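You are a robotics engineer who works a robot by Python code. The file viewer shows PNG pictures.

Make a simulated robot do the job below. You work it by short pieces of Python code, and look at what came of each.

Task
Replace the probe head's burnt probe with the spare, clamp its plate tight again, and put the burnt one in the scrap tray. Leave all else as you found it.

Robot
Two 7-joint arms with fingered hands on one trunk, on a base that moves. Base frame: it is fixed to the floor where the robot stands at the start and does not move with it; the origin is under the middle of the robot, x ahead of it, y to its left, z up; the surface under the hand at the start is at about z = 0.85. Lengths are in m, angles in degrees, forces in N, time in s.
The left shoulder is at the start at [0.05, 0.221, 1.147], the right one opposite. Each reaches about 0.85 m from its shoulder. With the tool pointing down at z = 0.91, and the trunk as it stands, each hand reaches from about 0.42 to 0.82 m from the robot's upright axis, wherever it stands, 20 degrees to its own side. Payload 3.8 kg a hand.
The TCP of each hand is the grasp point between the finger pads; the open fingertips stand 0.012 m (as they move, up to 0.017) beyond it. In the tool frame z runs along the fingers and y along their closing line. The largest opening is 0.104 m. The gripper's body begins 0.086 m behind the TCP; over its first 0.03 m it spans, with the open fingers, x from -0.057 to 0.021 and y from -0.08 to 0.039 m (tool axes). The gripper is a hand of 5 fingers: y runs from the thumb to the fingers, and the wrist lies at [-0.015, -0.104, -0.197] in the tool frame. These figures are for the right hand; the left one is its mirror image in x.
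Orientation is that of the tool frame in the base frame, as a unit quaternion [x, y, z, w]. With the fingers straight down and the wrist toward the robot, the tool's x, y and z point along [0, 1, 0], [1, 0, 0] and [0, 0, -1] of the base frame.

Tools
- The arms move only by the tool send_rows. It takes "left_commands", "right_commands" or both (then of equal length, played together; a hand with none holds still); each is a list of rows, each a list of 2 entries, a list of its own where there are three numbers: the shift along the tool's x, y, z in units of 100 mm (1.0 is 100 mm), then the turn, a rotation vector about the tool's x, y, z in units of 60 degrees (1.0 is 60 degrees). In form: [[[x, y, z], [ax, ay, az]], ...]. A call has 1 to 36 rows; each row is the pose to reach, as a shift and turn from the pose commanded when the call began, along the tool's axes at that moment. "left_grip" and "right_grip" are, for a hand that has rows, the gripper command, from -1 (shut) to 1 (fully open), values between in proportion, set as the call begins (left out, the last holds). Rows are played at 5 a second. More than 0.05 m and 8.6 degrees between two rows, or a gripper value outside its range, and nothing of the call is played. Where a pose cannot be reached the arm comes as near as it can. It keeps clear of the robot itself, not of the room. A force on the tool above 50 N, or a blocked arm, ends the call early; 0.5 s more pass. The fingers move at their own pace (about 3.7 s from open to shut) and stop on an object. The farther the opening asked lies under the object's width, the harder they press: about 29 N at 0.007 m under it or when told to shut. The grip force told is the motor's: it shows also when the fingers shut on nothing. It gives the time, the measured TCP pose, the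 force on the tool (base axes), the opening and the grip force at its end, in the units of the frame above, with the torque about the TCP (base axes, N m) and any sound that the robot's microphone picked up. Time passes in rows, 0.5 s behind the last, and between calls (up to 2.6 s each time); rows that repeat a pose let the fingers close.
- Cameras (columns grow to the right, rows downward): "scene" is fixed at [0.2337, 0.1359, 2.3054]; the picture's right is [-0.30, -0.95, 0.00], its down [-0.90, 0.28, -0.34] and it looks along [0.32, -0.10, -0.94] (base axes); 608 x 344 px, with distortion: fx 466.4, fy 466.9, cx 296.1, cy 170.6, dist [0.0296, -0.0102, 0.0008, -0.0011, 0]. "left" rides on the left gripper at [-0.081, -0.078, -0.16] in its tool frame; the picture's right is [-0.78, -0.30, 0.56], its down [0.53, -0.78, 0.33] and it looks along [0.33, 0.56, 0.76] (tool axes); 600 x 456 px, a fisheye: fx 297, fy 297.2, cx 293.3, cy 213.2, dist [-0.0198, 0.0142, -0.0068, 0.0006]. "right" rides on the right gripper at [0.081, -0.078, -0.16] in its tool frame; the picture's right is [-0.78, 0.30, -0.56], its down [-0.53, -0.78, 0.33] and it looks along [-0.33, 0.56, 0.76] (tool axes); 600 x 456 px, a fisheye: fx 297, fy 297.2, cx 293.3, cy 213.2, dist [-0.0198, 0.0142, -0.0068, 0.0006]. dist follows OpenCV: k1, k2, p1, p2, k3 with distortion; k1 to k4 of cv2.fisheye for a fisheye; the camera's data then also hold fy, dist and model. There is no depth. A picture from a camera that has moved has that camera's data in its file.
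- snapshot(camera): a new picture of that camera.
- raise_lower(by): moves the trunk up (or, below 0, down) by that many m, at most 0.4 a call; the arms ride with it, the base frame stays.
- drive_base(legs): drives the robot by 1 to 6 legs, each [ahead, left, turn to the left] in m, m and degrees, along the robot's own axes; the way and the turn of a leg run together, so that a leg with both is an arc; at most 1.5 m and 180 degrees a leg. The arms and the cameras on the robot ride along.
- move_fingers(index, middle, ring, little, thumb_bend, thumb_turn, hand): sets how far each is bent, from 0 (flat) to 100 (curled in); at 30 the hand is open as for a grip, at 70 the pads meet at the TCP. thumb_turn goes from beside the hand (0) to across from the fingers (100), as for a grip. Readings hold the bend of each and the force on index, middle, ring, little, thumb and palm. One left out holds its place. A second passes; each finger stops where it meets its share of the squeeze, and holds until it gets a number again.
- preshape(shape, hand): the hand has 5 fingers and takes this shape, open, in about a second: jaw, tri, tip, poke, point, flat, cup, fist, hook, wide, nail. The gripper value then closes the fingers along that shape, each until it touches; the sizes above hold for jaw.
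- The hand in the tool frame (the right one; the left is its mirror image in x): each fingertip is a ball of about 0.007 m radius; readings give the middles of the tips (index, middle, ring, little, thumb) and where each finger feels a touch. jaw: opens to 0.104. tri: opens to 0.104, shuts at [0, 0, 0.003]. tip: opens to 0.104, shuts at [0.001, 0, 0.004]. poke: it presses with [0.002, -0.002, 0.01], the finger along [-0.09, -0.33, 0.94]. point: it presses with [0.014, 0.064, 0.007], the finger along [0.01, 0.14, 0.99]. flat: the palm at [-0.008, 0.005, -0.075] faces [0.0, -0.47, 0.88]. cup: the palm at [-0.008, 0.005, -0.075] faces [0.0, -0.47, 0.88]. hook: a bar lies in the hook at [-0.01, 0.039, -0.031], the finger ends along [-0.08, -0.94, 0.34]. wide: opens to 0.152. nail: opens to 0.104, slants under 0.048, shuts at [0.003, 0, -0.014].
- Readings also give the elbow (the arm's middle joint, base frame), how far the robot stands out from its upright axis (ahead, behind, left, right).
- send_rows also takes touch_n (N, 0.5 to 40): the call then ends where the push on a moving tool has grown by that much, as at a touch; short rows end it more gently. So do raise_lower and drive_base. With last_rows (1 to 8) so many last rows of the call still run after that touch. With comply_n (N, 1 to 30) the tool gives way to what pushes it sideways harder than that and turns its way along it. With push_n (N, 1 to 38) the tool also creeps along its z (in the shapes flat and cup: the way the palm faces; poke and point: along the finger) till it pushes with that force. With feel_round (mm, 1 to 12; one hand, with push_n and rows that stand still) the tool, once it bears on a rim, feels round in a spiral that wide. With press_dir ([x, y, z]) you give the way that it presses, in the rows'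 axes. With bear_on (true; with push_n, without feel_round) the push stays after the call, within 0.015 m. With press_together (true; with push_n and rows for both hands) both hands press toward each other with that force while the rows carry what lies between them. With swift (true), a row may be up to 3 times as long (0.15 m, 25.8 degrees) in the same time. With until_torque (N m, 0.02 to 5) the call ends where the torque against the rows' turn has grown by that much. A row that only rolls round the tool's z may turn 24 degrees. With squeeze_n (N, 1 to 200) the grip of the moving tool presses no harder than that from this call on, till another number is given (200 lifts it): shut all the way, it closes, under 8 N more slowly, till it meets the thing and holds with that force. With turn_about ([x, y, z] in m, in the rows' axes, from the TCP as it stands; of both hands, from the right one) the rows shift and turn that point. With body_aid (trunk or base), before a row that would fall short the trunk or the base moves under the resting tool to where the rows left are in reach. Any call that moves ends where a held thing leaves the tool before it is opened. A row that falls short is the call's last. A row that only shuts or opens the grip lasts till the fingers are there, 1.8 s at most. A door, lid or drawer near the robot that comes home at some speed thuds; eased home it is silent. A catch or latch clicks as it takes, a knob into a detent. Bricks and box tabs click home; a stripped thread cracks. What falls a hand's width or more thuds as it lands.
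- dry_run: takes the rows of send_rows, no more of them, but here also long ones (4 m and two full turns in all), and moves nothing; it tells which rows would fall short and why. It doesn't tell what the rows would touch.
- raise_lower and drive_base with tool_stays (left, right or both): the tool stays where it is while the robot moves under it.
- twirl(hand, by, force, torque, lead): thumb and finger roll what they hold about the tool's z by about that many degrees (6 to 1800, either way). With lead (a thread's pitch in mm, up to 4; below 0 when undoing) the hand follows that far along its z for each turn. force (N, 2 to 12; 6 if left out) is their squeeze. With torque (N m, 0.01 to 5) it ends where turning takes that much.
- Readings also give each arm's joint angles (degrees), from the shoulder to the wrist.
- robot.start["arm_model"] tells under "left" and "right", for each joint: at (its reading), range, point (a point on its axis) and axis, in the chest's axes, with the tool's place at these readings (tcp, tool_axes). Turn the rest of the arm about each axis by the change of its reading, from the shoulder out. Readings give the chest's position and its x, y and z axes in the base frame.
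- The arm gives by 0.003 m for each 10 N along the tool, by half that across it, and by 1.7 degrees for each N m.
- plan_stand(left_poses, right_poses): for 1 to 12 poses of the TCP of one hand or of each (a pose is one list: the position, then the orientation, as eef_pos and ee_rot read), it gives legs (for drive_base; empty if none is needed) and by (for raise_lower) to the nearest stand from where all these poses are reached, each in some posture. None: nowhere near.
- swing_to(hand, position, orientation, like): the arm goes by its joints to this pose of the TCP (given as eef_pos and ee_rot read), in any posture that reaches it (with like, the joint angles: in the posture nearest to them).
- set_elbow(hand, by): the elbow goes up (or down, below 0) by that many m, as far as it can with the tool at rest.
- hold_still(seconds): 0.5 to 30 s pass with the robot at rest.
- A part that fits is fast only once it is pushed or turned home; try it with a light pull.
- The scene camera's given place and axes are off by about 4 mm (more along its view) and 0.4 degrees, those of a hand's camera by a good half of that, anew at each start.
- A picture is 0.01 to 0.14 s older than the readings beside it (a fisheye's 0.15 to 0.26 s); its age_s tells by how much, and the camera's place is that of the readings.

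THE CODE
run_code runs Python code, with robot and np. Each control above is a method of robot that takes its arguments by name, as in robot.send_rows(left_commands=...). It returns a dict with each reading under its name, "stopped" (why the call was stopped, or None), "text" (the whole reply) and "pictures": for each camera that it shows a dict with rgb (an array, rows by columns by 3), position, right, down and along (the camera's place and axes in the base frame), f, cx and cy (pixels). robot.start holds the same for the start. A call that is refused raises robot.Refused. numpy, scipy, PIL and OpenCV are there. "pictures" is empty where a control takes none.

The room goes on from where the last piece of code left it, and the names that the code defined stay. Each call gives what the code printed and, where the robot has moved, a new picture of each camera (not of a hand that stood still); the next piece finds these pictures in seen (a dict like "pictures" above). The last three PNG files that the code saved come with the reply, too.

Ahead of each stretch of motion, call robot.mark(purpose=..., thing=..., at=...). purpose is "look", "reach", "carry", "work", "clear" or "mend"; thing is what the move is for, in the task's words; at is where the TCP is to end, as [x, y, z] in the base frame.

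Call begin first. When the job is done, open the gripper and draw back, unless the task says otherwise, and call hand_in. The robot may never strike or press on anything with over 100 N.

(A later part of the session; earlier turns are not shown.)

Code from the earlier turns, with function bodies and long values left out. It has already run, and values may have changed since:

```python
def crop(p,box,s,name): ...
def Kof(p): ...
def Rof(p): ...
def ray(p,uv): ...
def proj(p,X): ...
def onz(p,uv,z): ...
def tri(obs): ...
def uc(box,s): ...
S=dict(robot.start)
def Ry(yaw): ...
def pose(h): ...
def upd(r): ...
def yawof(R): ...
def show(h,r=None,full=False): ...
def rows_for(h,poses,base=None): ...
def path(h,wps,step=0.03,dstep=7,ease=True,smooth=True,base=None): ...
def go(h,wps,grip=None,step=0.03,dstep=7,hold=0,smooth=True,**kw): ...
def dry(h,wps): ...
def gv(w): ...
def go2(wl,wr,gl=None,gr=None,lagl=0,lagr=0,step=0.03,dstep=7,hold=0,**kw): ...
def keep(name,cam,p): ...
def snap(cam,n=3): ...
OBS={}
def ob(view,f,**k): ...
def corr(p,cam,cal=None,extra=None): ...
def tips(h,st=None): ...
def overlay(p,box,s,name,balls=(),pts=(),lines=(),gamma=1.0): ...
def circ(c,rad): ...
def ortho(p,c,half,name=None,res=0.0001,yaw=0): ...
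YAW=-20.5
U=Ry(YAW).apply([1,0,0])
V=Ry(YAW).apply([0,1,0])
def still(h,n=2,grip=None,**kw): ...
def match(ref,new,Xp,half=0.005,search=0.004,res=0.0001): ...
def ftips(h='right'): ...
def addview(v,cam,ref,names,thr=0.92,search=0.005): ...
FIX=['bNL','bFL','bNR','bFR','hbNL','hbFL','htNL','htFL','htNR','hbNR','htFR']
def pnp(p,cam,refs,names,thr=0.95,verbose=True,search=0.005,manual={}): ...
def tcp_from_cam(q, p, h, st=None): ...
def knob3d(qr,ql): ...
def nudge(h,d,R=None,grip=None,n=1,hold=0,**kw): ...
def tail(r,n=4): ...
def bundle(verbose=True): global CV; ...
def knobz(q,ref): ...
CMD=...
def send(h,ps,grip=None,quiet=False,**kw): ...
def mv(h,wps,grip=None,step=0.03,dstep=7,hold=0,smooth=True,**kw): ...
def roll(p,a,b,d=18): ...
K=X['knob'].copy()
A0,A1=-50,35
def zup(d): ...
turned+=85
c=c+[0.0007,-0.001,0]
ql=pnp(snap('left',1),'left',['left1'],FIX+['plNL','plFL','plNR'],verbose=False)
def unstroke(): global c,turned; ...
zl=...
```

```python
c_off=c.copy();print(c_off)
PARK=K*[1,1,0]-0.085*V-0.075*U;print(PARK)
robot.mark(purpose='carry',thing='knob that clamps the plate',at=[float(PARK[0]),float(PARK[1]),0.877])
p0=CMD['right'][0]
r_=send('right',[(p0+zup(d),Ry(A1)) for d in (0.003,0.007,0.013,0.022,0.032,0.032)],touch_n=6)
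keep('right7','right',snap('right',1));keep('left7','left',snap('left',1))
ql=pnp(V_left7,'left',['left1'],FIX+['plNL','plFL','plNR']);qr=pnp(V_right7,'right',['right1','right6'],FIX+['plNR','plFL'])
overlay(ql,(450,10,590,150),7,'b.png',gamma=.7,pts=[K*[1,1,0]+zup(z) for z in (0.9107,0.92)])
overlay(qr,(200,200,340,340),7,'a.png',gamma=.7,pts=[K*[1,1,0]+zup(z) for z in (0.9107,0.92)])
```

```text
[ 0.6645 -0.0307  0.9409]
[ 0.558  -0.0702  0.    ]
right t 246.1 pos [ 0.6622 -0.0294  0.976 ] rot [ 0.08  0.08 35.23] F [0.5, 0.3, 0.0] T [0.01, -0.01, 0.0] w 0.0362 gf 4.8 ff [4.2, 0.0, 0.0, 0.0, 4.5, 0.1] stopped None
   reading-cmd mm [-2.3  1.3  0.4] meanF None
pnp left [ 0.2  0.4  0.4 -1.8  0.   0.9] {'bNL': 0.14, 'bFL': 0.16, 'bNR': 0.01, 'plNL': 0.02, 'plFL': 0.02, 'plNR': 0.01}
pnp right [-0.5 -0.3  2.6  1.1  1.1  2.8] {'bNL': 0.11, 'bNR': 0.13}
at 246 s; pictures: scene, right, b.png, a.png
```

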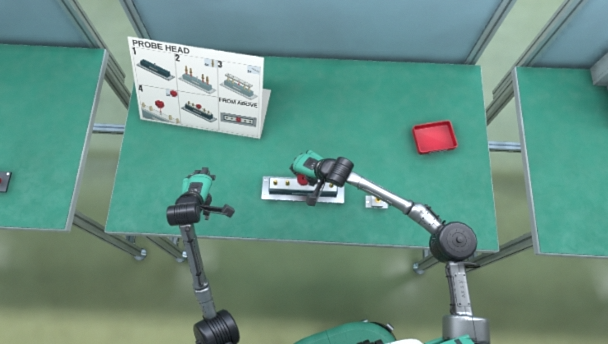

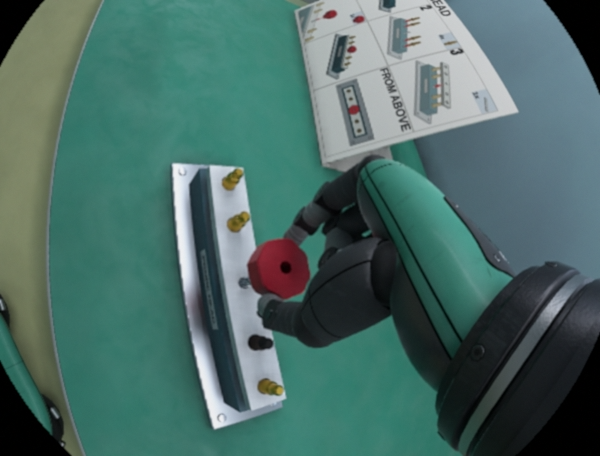

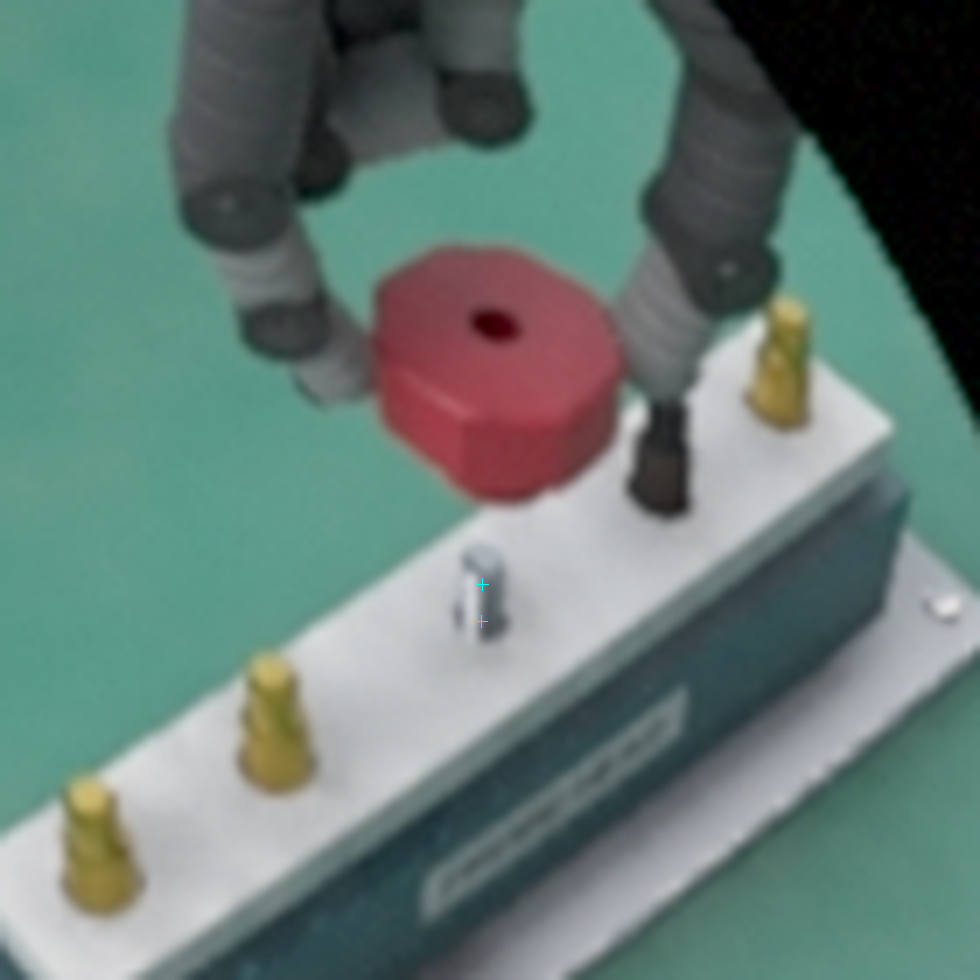

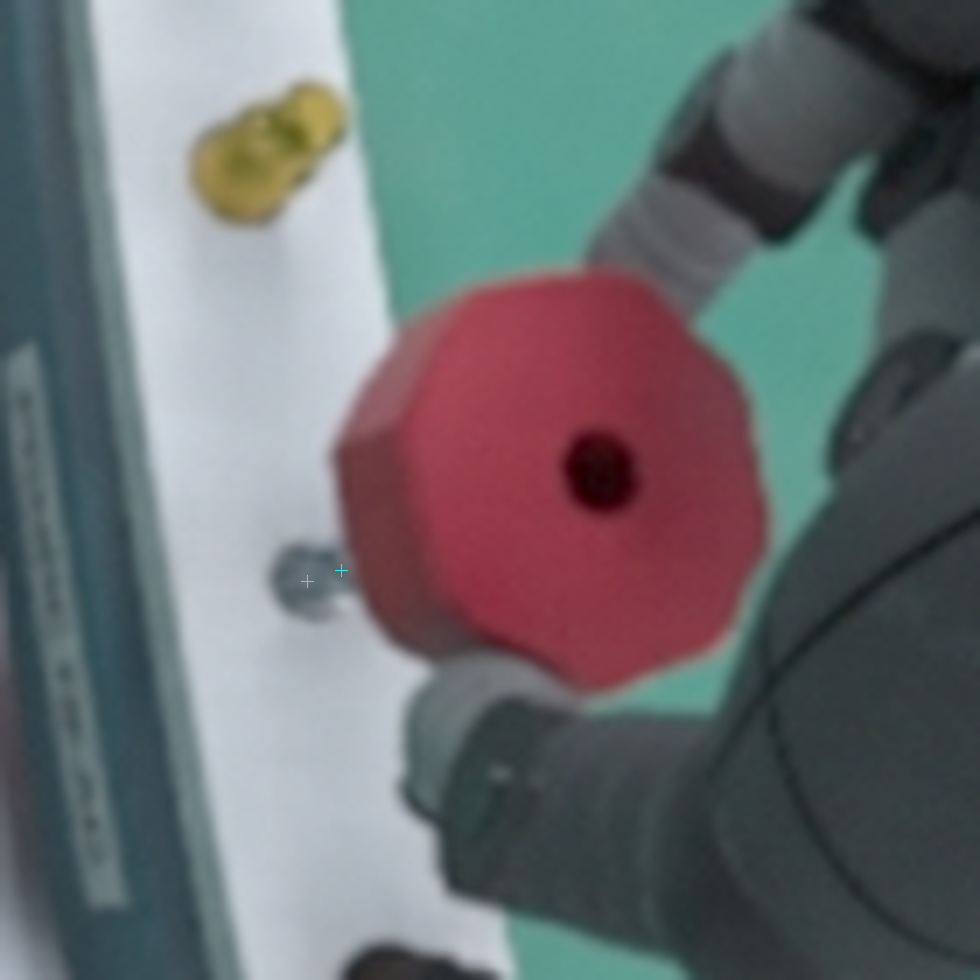

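```python
PARK=K*[1,1,0]+0.07*V-0.28*U;print(PARK)
robot.mark(purpose='carry',thing='knob that clamps the plate',at=[float(PARK[0]),float(PARK[1]),0.877])
w=[(PARK+zup(0.965)+0.05*U,Ry(5)),(PARK+zup(0.92),Ry(0)),(PARK+zup(0.885),Ry(0))]
d=robot.dry_run(right_commands=rows_for('right',w+[(PARK+zup(0.87),Ry(0))],CMD['right']));print(d['text'])
if 'every row is in reach' in d['text']:
    mv('right',w,step=0.028)
    r_=send('right',[(PARK+zup(z),Ry(0)) for z in np.arange(0.883,0.869,-0.0012)],touch_n=2)
    tail(r_)
```

```text
[ 0.6313 -0.3165  0.    ]
every row is in reach
right fingertips at the last pose, as now bent (base frame): [[0.655, -0.316, 0.867], [0.629, -0.324, 0.928], [0.626, -0.341, 0.935], [0.624, -0.352, 0.94], [0.605, -0.316, 0.868]]
right t 249.3 pos [ 0.6301 -0.3173  0.8846] rot [0.08 0.08 0.  ] F [-0.1, 0.4, -0.6] T [-0.03, -0.01, 0.0] w 0.0363 gf 4.4 ff [4.1, 0.1, 0.0, 0.0, 4.2, 0.1] stopped None
   reading-cmd mm [-1.2 -0.8 -0.4] meanF None
  CMD reset to reading
right t 251.8 pos [ 0.6312 -0.3166  0.8761] rot [0.08 0.08 0.  ] F [0.2, -0.4, 1.4] T [0.0, 0.0, -0.01] w 0.0362 gf 5.0 ff [4.2, 0.0, 0.1, 0.0, 4.4, 0.0] stopped stopped in row 10 (right hand): the force on the tool changed by as much as was asked; the commanded pose now lies on the row's line, as far along as the tool got
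   reading-cmd mm [0. 0. 0.] meanF None
right joints allow a turn about the tool's z of: [110.0, -10.0]
stopped in row 10 (right hand): the force on the tool changed by as much as was asked; the commanded pose now lies on the row's line, as far along as the tool got
at 252 s; pictures: scene, right
```

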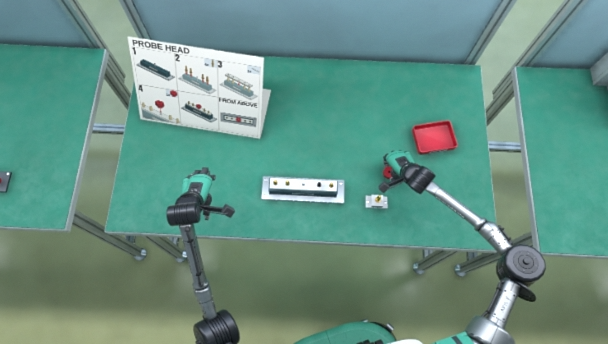

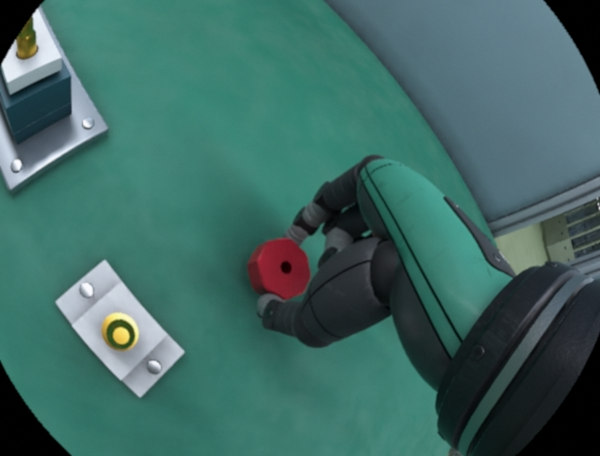

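```python
robot.mark(purpose='clear',thing='knob that clamps the plate',at=[float(PARK[0]),float(PARK[1]),0.99])
send('right',[CMD['right']],grip=gv(0.054))
keep('right8','right',snap('right',1))
PARKPOSE=CMD['right']
upd(robot.preshape(shape='tri',hand='left'))
def mv2(wl,wr,gl=None,gr=None,lagl=0,lagr=0,step=0.03,dstep=7,hold=0,**kw):
    a=[CMD['left']]*lagl+path('left',wl,step,dstep,base=CMD['left']); b=[CMD['right']]*lagr+path('right',wr,step,dstep,base=CMD['right'])
    n=max(len(a),len(b))+hold; a+=[a[-1]]*(n-len(a)); b+=[b[-1]]*(n-len(b))
    k=dict(left_commands=rows_for('left',a,CMD['left']),right_commands=rows_for('right',b,CMD['right']))
    if gl is not None:k['left_grip']=gl
    if gr is not None:k['right_grip']=gr
    r=upd(robot.send_rows(**k,**kw));CMD['left']=a[-1];CMD['right']=b[-1]
    for h in('left','right'):
        if r['stopped']: CMD[h]=pose(h)
        show(h);print('   reading-cmd mm',((pose(h)[0]-CMD[h][0])*1000).round(1))
    return r
Kxy=K*[1,1,0]
robot.mark(purpose='reach',thing='plate',at=[float(K[0]),float(K[1]),0.955])
r_=mv2([(Kxy+zup(0.99)+0.03*U,Ry(YAW)),(Kxy+zup(0.955),Ry(YAW))],[(PARK+zup(0.93),Ry(0)),(PARK+zup(1.0)+[-0.01,0.02,0],Ry(0))],gl=gv(0.052),hold=1)
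print(S['left_fingertips'],S['left_joint angles'])
for c_ in('right','left','scene'): keep(c_+'9',c_,snap(c_,1))
```

```text
right t 253.5 pos [ 0.6315 -0.3164  0.8758] rot [0.08 0.08 0.  ] F [0.0, -1.1, -0.4] T [-0.01, 0.0, 0.03] w 0.0541 gf 0.0 ff [0.1, 0.0, 0.1, 0.0, 0.1, 0.1] stopped None
   reading-cmd mm [ 0.3  0.2 -0.3] meanF [-0.14, 0.27, 0.3]
left t 257.4 pos [ 0.6638 -0.0299  0.9568] rot [  0.    -0.16 -20.62] F [0.2, -0.3, -0.3] T [0.0, 0.02, 0.04] w 0.0508 gf 0.1 ff [0.1, 0.0, 0.0, 0.0, 0.1, 0.1] stopped None
   reading-cmd mm [-0.  -0.2  1.8]
right t 257.4 pos [ 0.6209 -0.2965  0.998 ] rot [0.08 0.08 0.  ] F [-0.2, 0.3, 0.4] T [0.01, 0.01, 0.01] w 0.0539 gf 0.1 ff [0.1, 0.1, 0.0, 0.0, 0.1, 0.0] stopped None
   reading-cmd mm [-0.4  0.  -2. ]
[[-0.0086, 0.0334, 0.0039], [0.0095, 0.0328, 0.0033], [0.0249, -0.0069, -0.0548], [0.0363, -0.0074, -0.061], [0.0001, -0.0343, 0.0028]] [71.8, 0.6, -41.3, 63.9, 28.9, -78.8, 18.1]
at 257 s; pictures: scene, right, left
```

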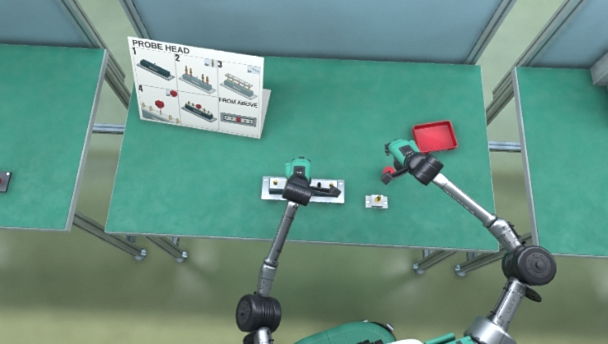

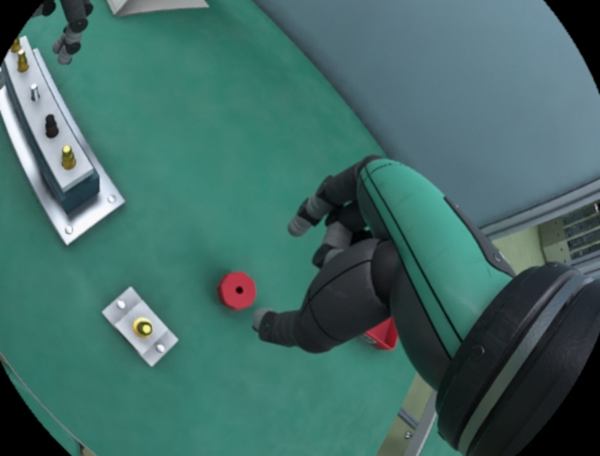

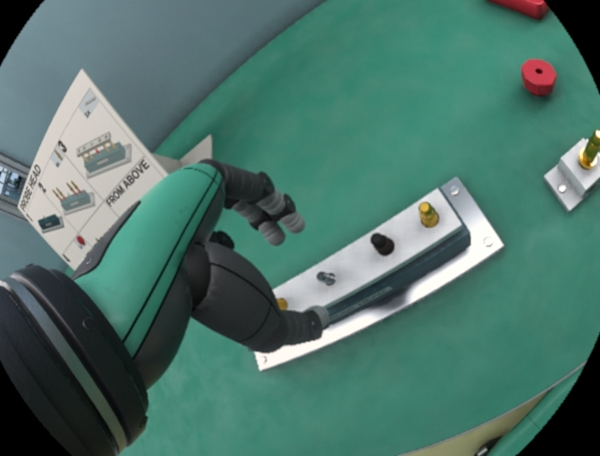

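```python
overlay(corr(V_left9,'left'),(300,165,515,320),6,'a.png',pts=[],gamma=.8)
overlay(corr(V_right9,'right'),(0,70,135,255),7,'b.png',pts=[],gamma=.8)
overlay(corr(V_right8,'right'),(0,0,200,410),3,'c.png',pts=[],gamma=.8)
addview('left9','left','left0',['p3','p4','plNR','plFR','bNR','bFR','bNL'])
addview('left9','left','right1',['hbNL','hbFL','htNL','htFL'])
addview('right9','right','right0',['p3','p4','plNR','plFR','bNR','bFR','hbNL','hbFL','hbNR','hbFR','htNL','htFL','htNR','htFR','sp'])
addview('right8','right','right0',['plNR','plFR','bNR','bFR','hbNL','hbFL','hbNR','hbFR','sp'])
```

```text
left9 p3 [ 0.4 -1.3] 0.866
left9 p4 [ 0.3 -1.2] 0.876
left9 plNR [0.5 1.6] 0.804
left9 plFR [0.3 0.4] 0.955
left9 bNR [ 0.1 -0.4] 0.992
left9 bFR [ 0.3 -0.3] 0.985
left9 bNL [0.3 1.7] 0.989
left9 hbNL [-0.  -0.8] 0.984
left9 hbFL [-0.2 -0.9] 0.986
left9 htNL [-0.3 -1. ] 0.982
left9 htFL [-0.4 -0.8] 0.983
right9 p3 [ 1.7 -1. ] 0.856
right9 p4 [-2.5 -4.1] 0.759
right9 plNR [ 0.9 -1.3] 0.975
right9 plFR [0.3 0.8] 0.78
right9 bNR [ 1.3 -1.2] 0.995
right9 bFR [ 0.3 -0.3] 0.978
right9 hbNL [ 0.7 -0.8] 0.995
right9 hbFL [ 0.8 -1. ] 0.994
right9 hbNR [ 0.8 -0.5] 0.995
right9 hbFR [ 0.9 -0.8] 0.994
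right9 htNL [ 0.4 -0.9] 0.72
right9 htFL [ 0.6 -1.7] 0.731
right9 htNR [ 1.2 -0.2] 0.741
right9 htFR [ 1.2 -0.1] 0.682
right9 sp [ 0.6 -0.7] 0.662
right8 plNR [-0.4  0.3] 0.923
right8 plFR [ 0.7 -0. ] 0.879
right8 bNR [-0.5 -0.3] 0.979
right8 bFR [-0.8  0.2] 0.974
right8 hbNL [-1.1 -0.3] 0.979
right8 hbFL [-1.  -0.6] 0.977
right8 hbNR [-0.9 -0.2] 0.975
right8 hbFR [-0.9 -0.3] 0.972
right8 sp [-0.9 -0.6] 0.532
at 257 s; pictures: a.png, b.png, c.png
```

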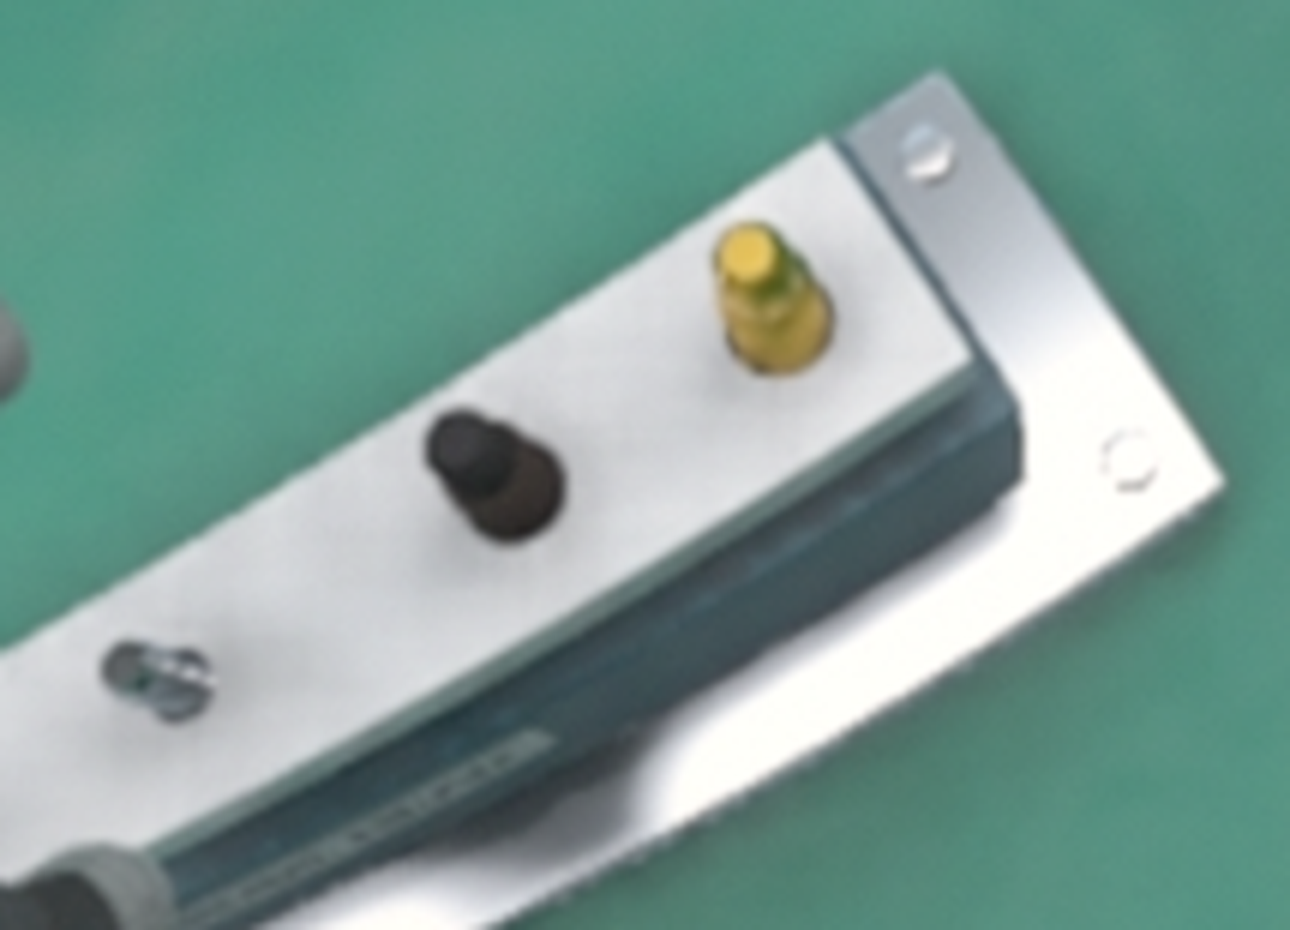

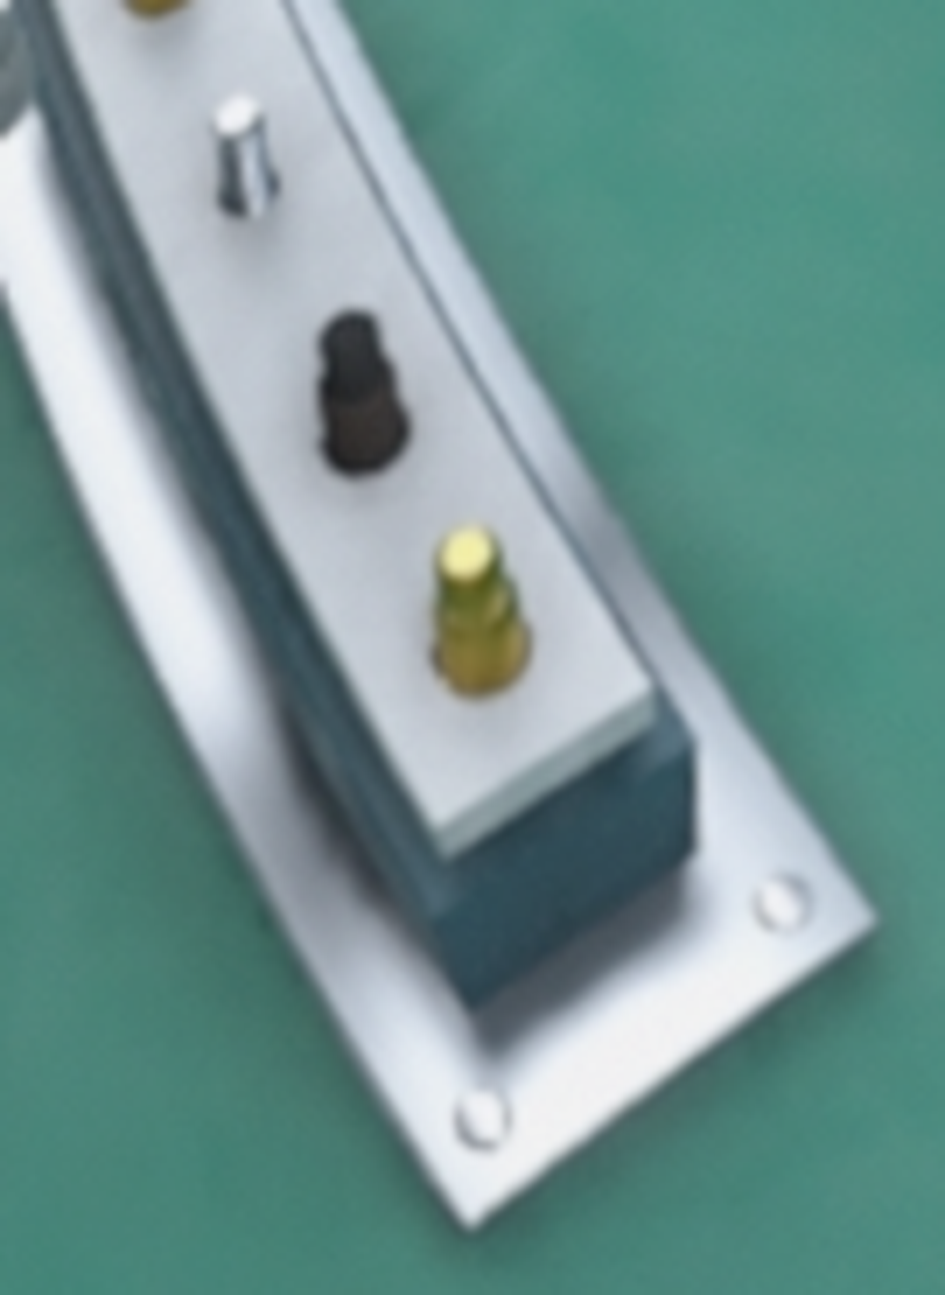

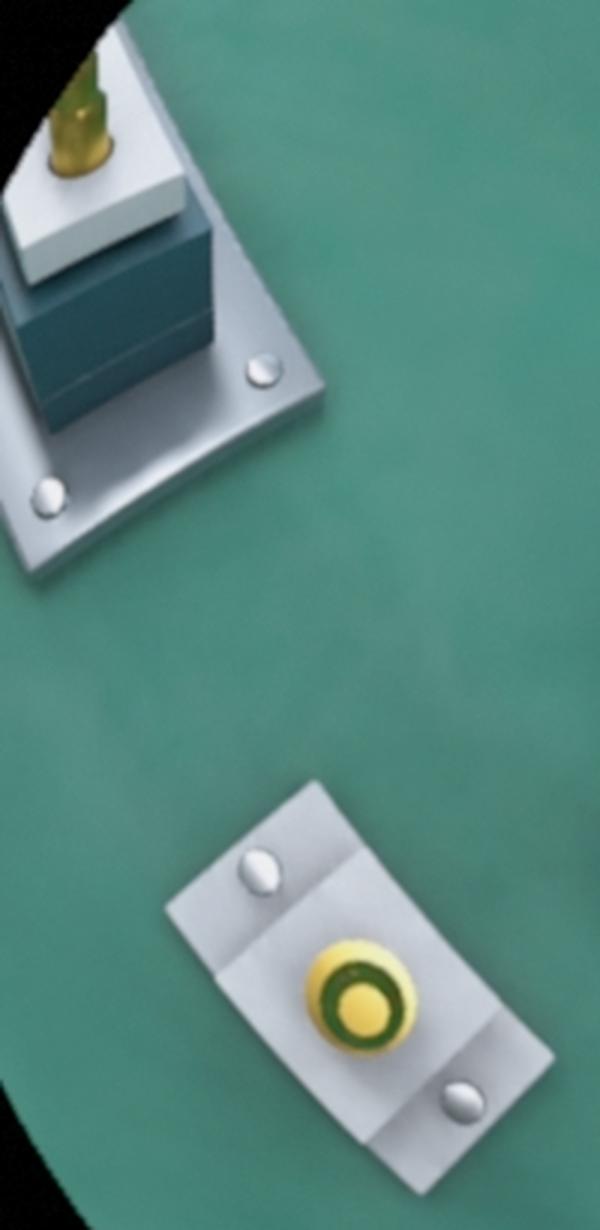

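```python
fa=uc((300,165),6);fb=uc((0,70),7);fc=uc((0,0),3)
for k in [k for k in OBS if k[0] in('left9','right9','right8','right5','right6') and k[1].startswith('pl')]: del OBS[k]
ob('left9',fa,p4=(746,253),p3=(457,443),qNR=(972,356),qFR=(826,135),stud=(125,668),ktNR=(1018,405),bNR=(1227,483),bFR=(940,67))
ob('right9',fb,p4=(467,553),p3=(351,335),qNR=(441,827),qFR=(651,683),stud=(235,115),ktNR=(436,913),ktFR=(696,742),qbNR=(447,862),qbFR=(654,718),bNR=(469,1232),bFR=(880,917))
ob('right8',fc,qNR=(24,249),qFR=(183,173),qbNR=(32,286),qbFR=(185,209),ktNR=(20,322),ktFR=(211,228),sp=(364,1009),bNR=(30,572),bFR=(325,384),hbNL=(164,908),hbFL=(315,778),hbFR=(556,1057),hbNR=(421,1196))
X=bundle()
for h in('left','right'):
    t,R=tcp_from_cam(CV[h+'9'],None,h);print(h,t,yawof(R),CMD[h][0])
T=tips('left');overlay(CV['left9'],(230,180,350,340),7,'a.png',[(T[i],.007) for i in(0,1,4)],gamma=.7)
overlay(CV['right9'],(20,0,110,90),9,'b.png',[(T[i],.007) for i in(0,1)],gamma=.7)
d=X['p1']-X['p4'];print(np.degrees(np.arctan2(d[0],d[1])));d=X['bNL']-X['bNR'];print(np.degrees(np.arctan2(d[0],d[1])))
```

```text
left0 rms 0.22 max blkNLbot 0.53 [-0.4  0.  -0.3 -0.5 -0.  -0.4]
left1 rms 0.26 max blkNRbot 0.63 [ 0.1 -0.   0.1  0.8 -0.2 -0.6]
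left2 rms 0.07 max bNL 0.13 [ 0.  -0.   0.   0.4 -0.1  0.1]
left9 rms 0.21 max ktNR 0.37 [ 0.3  0.2  0.3 -0.8  1.   0.4]
right0 rms 0.2 max blkNRbot 0.46 [ 0.1 -0.4  0.2  0.4 -0.1  0.4]
right1 rms 0.19 max hbNL 0.44 [ 0.5 -0.3 -0.7 -1.3  0.9  0.3]
right2 rms 0.13 max knob 0.29 [-0.1  0.5  0.5  0.  -1.2  0.1]
right5 rms 0.09 max htNL 0.21 [ 0.4  0.1 -0.1 -0.3  0.5  0.4]
right6 rms 0.11 max hbFL 0.19 [-0.2  0.   0.2  0.2 -0.4  0.4]
right8 rms 0.16 max ktNR 0.33 [-0.2 -0.1  0.4  0.2  0.5 -0.8]
right9 rms 0.21 max qFR 0.52 [-0.2  0.1 -0.4  0.4 -0.5 -0.9]
scene0 rms 0.23 max sp 0.72 [ 0.  -0.  -0.1  0.2  0.3  0.2]
right [ 2.4406 -0.9544  4.5004 -1.3652 -1.5889 -0.0744] [1.4344 1.1267 1.8421 1.6512 1.6191 1.3964]
left [-0.8621  1.1131  3.5017 -0.6585  4.2865 -3.2094] [1.3267 1.2485 1.9311 1.8611 1.7685 1.5333]
scene [ 1.0503 -0.4874 -3.9698  3.5801  4.0191  2.7549] [2.8328 2.7909 3.515  2.3023 2.2946 2.4821]
bFL [0.7477 0.0822 0.8595] [1.2 1.1 2.1]
bFR [ 0.6539 -0.1686  0.8597] [1.2 1.1 2.1]
bNL [0.6747 0.1092 0.8593] [1.2 1.1 2.1]
bNR [ 0.5808 -0.1422  0.8592] [1.2 1.1 2.1]
blkNLbot [0.6825 0.0795 0.8593] [1.2 1.1 2.2]
blkNRbot [ 0.6062 -0.1249  0.8606] [1.2 1.1 2.2]
hbFL [ 0.5832 -0.2179  0.8581] [1.2 1.1 2.1]
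hbFR [ 0.5586 -0.2837  0.858 ] [1.2 1.1 2.1]
hbNL [ 0.5455 -0.2041  0.8578] [1.2 1.1 2.1]
hbNR [ 0.5211 -0.2699  0.858 ] [1.2 1.1 2.1]
htFL [ 0.5753 -0.2327  0.8764] [1.2 1.1 2.1]
htFR [ 0.5629 -0.2673  0.8765] [1.2 1.2 2.1]
htNL [ 0.5417 -0.221   0.8763] [1.2 1.1 2.1]
htNR [ 0.529  -0.2545  0.8764] [1.2 1.2 2.1]
knob [ 0.6641 -0.0298  0.9396] [1.1 1.1 2.1]
ktFR [ 0.6454 -0.1399  0.8977] [1.2 1.2 2.3]
ktNR [ 0.6062 -0.1246  0.8973] [1.1 1.1 2.1]
p1 [0.6948 0.0529 0.9342] [1.1 1.1 2.1]
p2 [0.6811 0.017  0.9341] [1.1 1.1 2.1]
p3 [ 0.6463 -0.0767  0.9338] [1.1 1.1 2.1]
p4 [ 0.6332 -0.1123  0.934 ] [1.1 1.1 2.1]
plFL [0.7166 0.0637 0.911 ] [1.1 1.1 2.1]
plFR [ 0.6429 -0.1347  0.9111] [1.2 1.1 2.1]
plNL [0.6851 0.075  0.9109] [1.1 1.1 2.1]
plNR [ 0.6112 -0.1228  0.9109] [1.1 1.1 2.1]
qFR [ 0.6426 -0.1346  0.9116] [1.1 1.1 2.1]
qNR [ 0.6116 -0.123   0.9108] [1.1 1.1 2.1]
qbFR [ 0.6434 -0.134   0.9009] [1.2 1.2 2.2]
qbNR [ 0.6113 -0.1235  0.9017] [1.2 1.2 2.2]
sp [ 0.5521 -0.2439  0.9201] [1.2 1.1 2.1]
stud [ 0.663  -0.0304  0.9282] [1.3 1.1 2.3]
left [ 0.6626 -0.0299  0.9563] [ -0.0341  -0.1362 -20.5922] [ 0.6638 -0.0297  0.955 ]
right [ 0.6209 -0.2967  0.9981] [-0.0189  0.1455  0.0669] [ 0.6213 -0.2965  1.    ]
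20.434028491007314
20.475364965968495
at 257 s; pictures: a.png, b.png
```

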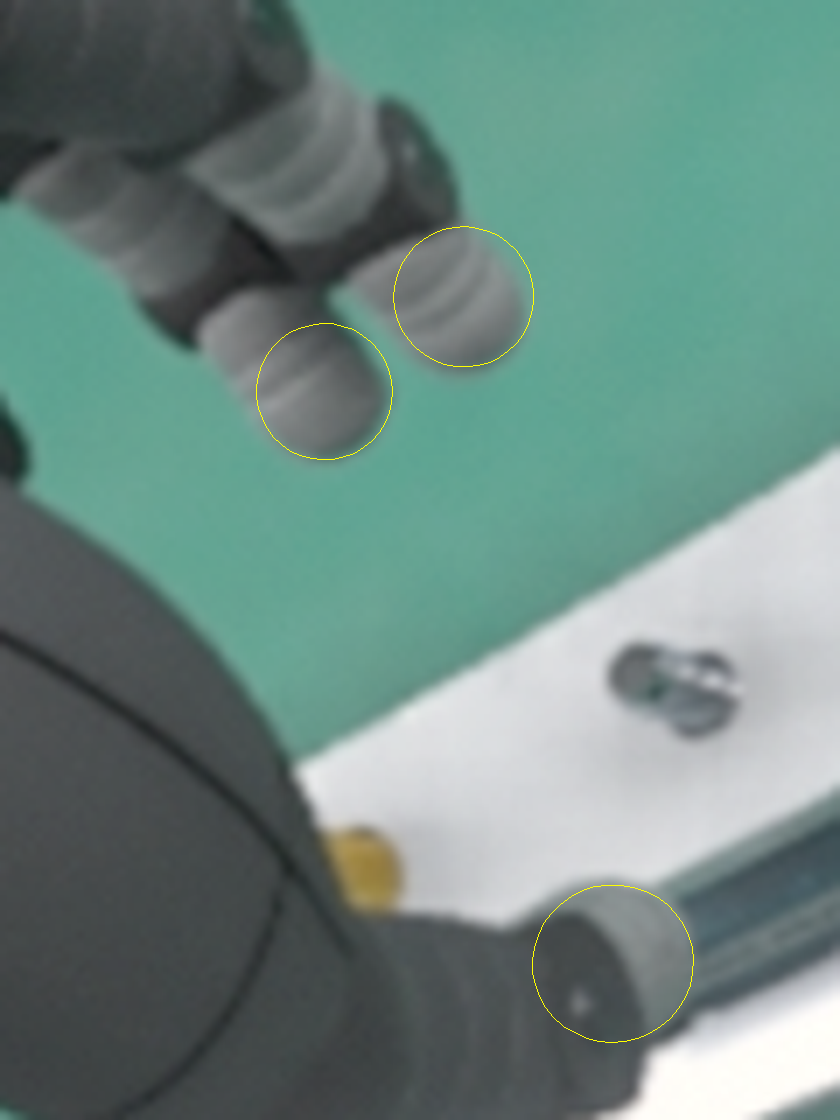

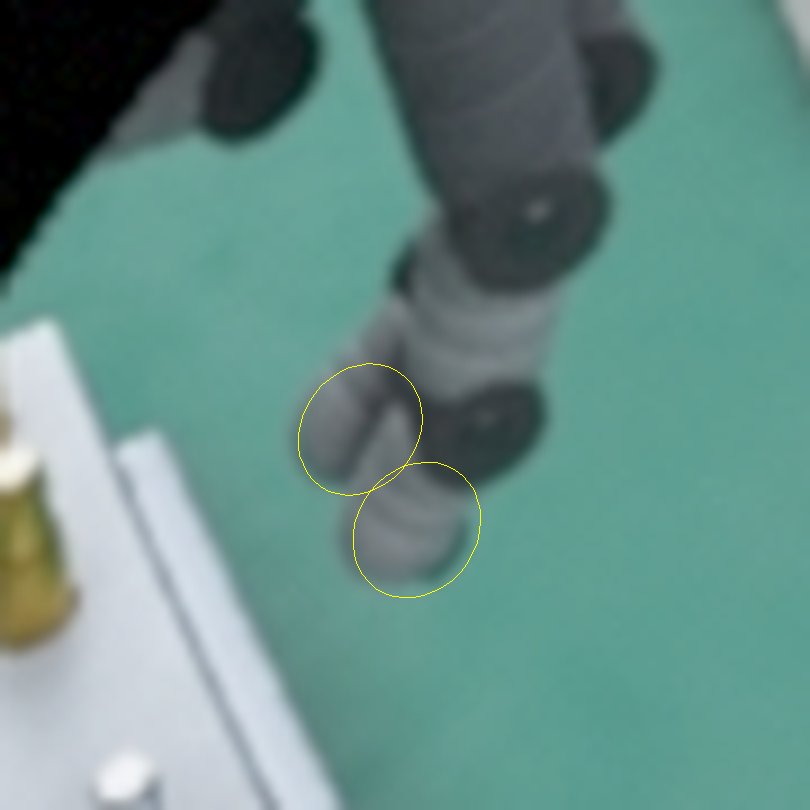

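```python
K=X['knob'].copy();Kxy=K*[1,1,0]
def shift_cmd(h,d): CMD[h]=(CMD[h][0]+np.array(d),CMD[h][1])
shift_cmd('left',[-0.0008,-0.0001,0.0014])
robot.mark(purpose='reach',thing='plate',at=[float(K[0]),float(K[1]),0.9097])
mv('left',[(Kxy+zup(0.9097),Ry(YAW))],grip=gv(0.046),step=0.012)
r_=send('left',[CMD['left']],grip=-1,squeeze_n=14)
print(np.array(S['left_fingertips'])[[0,1,4]],r_.get('left_touch'));print(tips('left')[[0,1,4]])
keep('left10','left',snap('left',1));keep('right10','right',snap('right',1))
ql=pnp(V_left10,'left',['left9'],FIX+['qNR','qFR','p4','p3'],thr=.93);t,R=tcp_from_cam(ql,None,'left');print(t,yawof(R))
qr=pnp(V_right10,'right',['right9'],FIX+['qNR','qFR','p4','p3'])
T=tips('left');overlay(ql,(230,180,370,340),7,'a.png',[(T[i],.007) for i in(0,1,4)],gamma=.7)
overlay(qr,(0,30,120,210),6,'b.png',[(T[i],.007) for i in(0,1,4)],gamma=.7)
```

```text
left t 259.1 pos [ 0.6654 -0.0306  0.9097] rot [  0.     0.   -20.62] F [-0.6, -0.1, 0.3] T [0.03, -0.01, 0.0] w 0.0455 gf 0.0 ff [0.0, 0.0, 0.0, 0.0, 0.1, 0.1] stopped None
   reading-cmd mm [ 1.3 -0.8  0. ] meanF None
left t 261.2 pos [ 0.6649 -0.0299  0.9099] rot [  0.    -0.16 -20.62] F [0.8, 0.3, 0.0] T [0.02, 0.0, -0.01] w 0.0281 gf 13.4 ff [6.6, 7.8, 0.0, 0.1, 13.9, 0.0] stopped None
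   reading-cmd mm [ 0.8 -0.1  0.2] meanF [0.07, -0.19, 0.11]
[[-0.0095  0.0209  0.0036]
 [ 0.0082  0.0209  0.0039]
 [ 0.0001 -0.0239  0.0032]] [[-0.0088, 0.0155, 0.0035], [0.0083, 0.0162, 0.0035], None, None, [0.0008, -0.018, 0.0032]]
[[ 0.6811 -0.0462  0.9064]
 [ 0.6874 -0.0296  0.9061]
 [ 0.6426 -0.0214  0.9066]]
pnp left [ 1.5 -0.5 -0.2  0.  -0.5 -0.7] {'bNL': 0.08, 'bNR': 0.02, 'bFR': 0.15, 'hbNL': 0.15, 'hbFL': 0.03, 'htFL': 0.04, 'qFR': 0.1}
[ 0.6643 -0.0295  0.9089] [ -0.0528  -0.2206 -20.5796]
pnp right [-0.5  0.  -0.6  0.6 -2.2 -0.1] {'bNR': 0.09, 'bFR': 0.1, 'hbNL': 0.1, 'hbFL': 0.1, 'hbNR': 0.01, 'qNR': 0.13, 'qFR': 0.3, 'p4': 0.23, 'p3': 0.02}
at 261 s; pictures: scene, left, a.png, b.png
```

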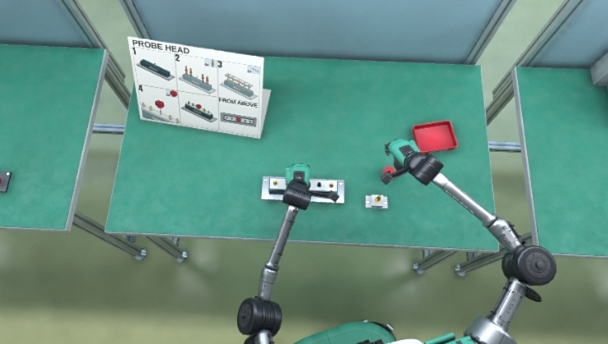

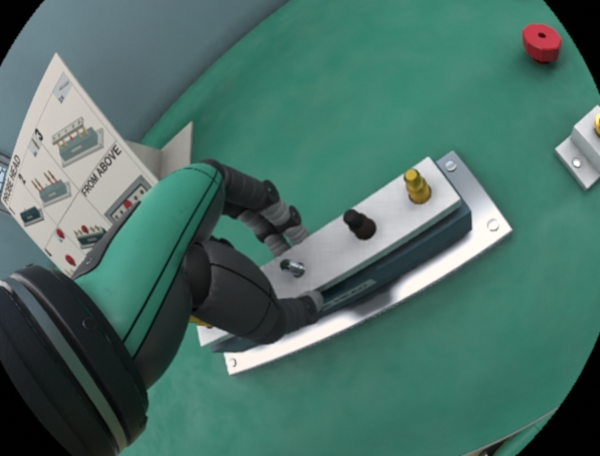

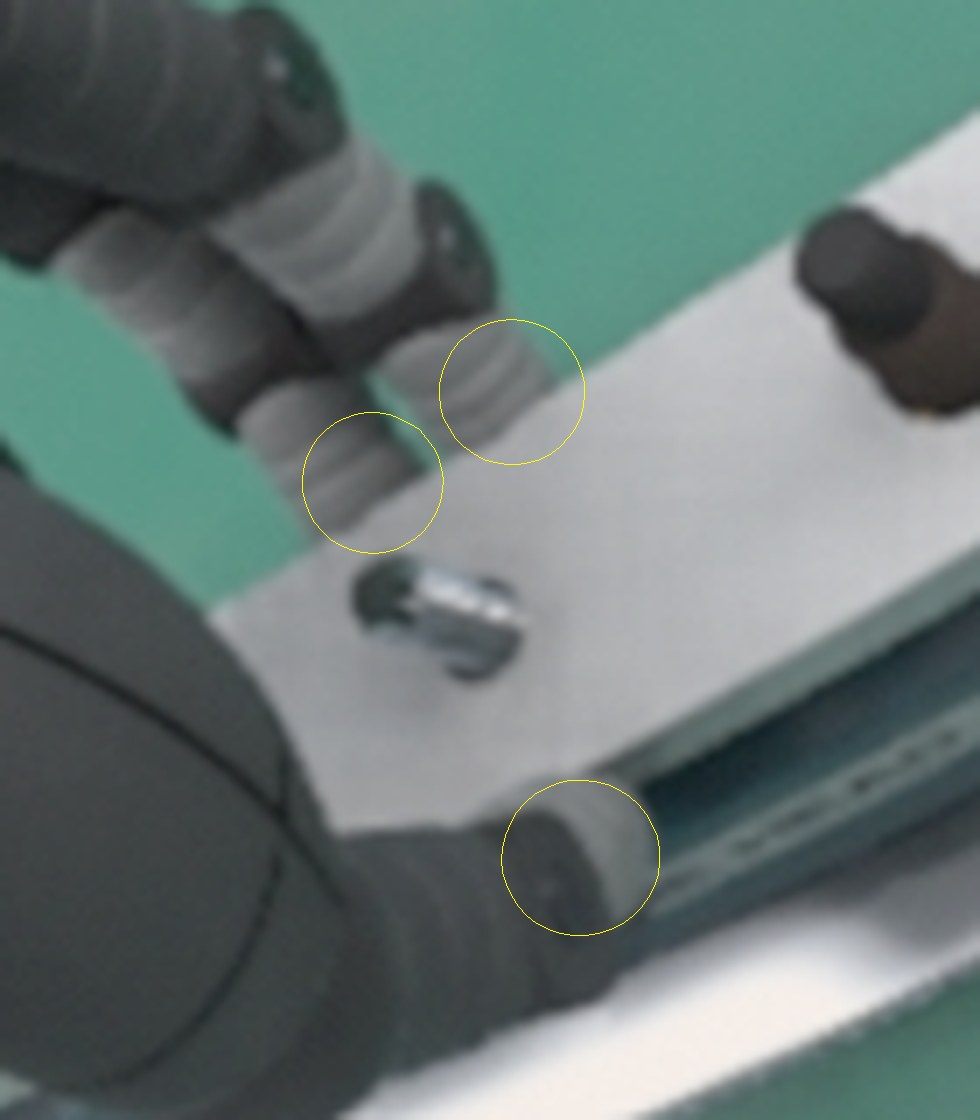

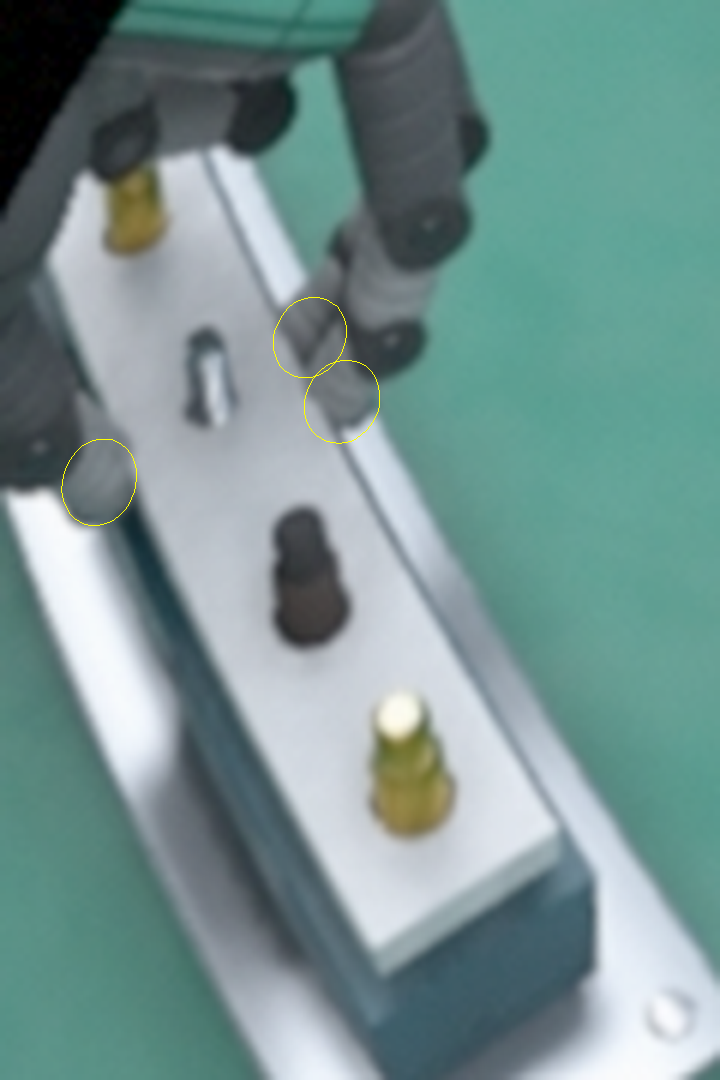

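```python
PL0=CMD['left'];QL10=ql;QR10=qr
robot.mark(purpose='carry',thing='plate',at=[float(K[0]),float(K[1]),0.955])
r_=send('left',[(PL0[0]+zup(d),PL0[1]) for d in (0.001,0.0025,0.0045,0.007,0.0095,0.012,0.014,0.014)],touch_n=8)
pl=snap('left',1);pr=snap('right',1)
ql=pnp(pl,'left',['left9'],FIX,thr=.93);qr=pnp(pr,'right',['right9'],FIX)
PT=[X[n] for n in('p1','p2','p3','p4')]
overlay(ql,(180,130,520,380),4,'a.png',pts=PT,gamma=.8)
overlay(qr,(0,30,120,210),6,'b.png',pts=PT,gamma=.8)
```

```text
left t 263.0 pos [ 0.6652 -0.0298  0.9253] rot [  0.     0.   -20.62] F [-0.2, -0.1, -1.1] T [0.01, 0.0, 0.03] w 0.028 gf 14.5 ff [6.5, 7.7, 0.0, 0.0, 14.0, 0.0] stopped None
   reading-cmd mm [ 1.1 -0.   1.6] meanF None
pnp left [-0.6  0.6  0.2 -2.  -1.3 -1.1] {'bNL': 0.01, 'bNR': 0.12, 'bFR': 0.11, 'hbNL': 0.15, 'hbFL': 0.09, 'htFL': 0.09}
pnp right [-0.5 -0.2 -0.5 -0.  -2.1  0.3] {'bNR': 0.1, 'bFR': 0.14, 'hbNL': 0.02, 'hbFL': 0.02, 'hbNR': 0.07}
at 263 s; pictures: scene, left, a.png, b.png
```

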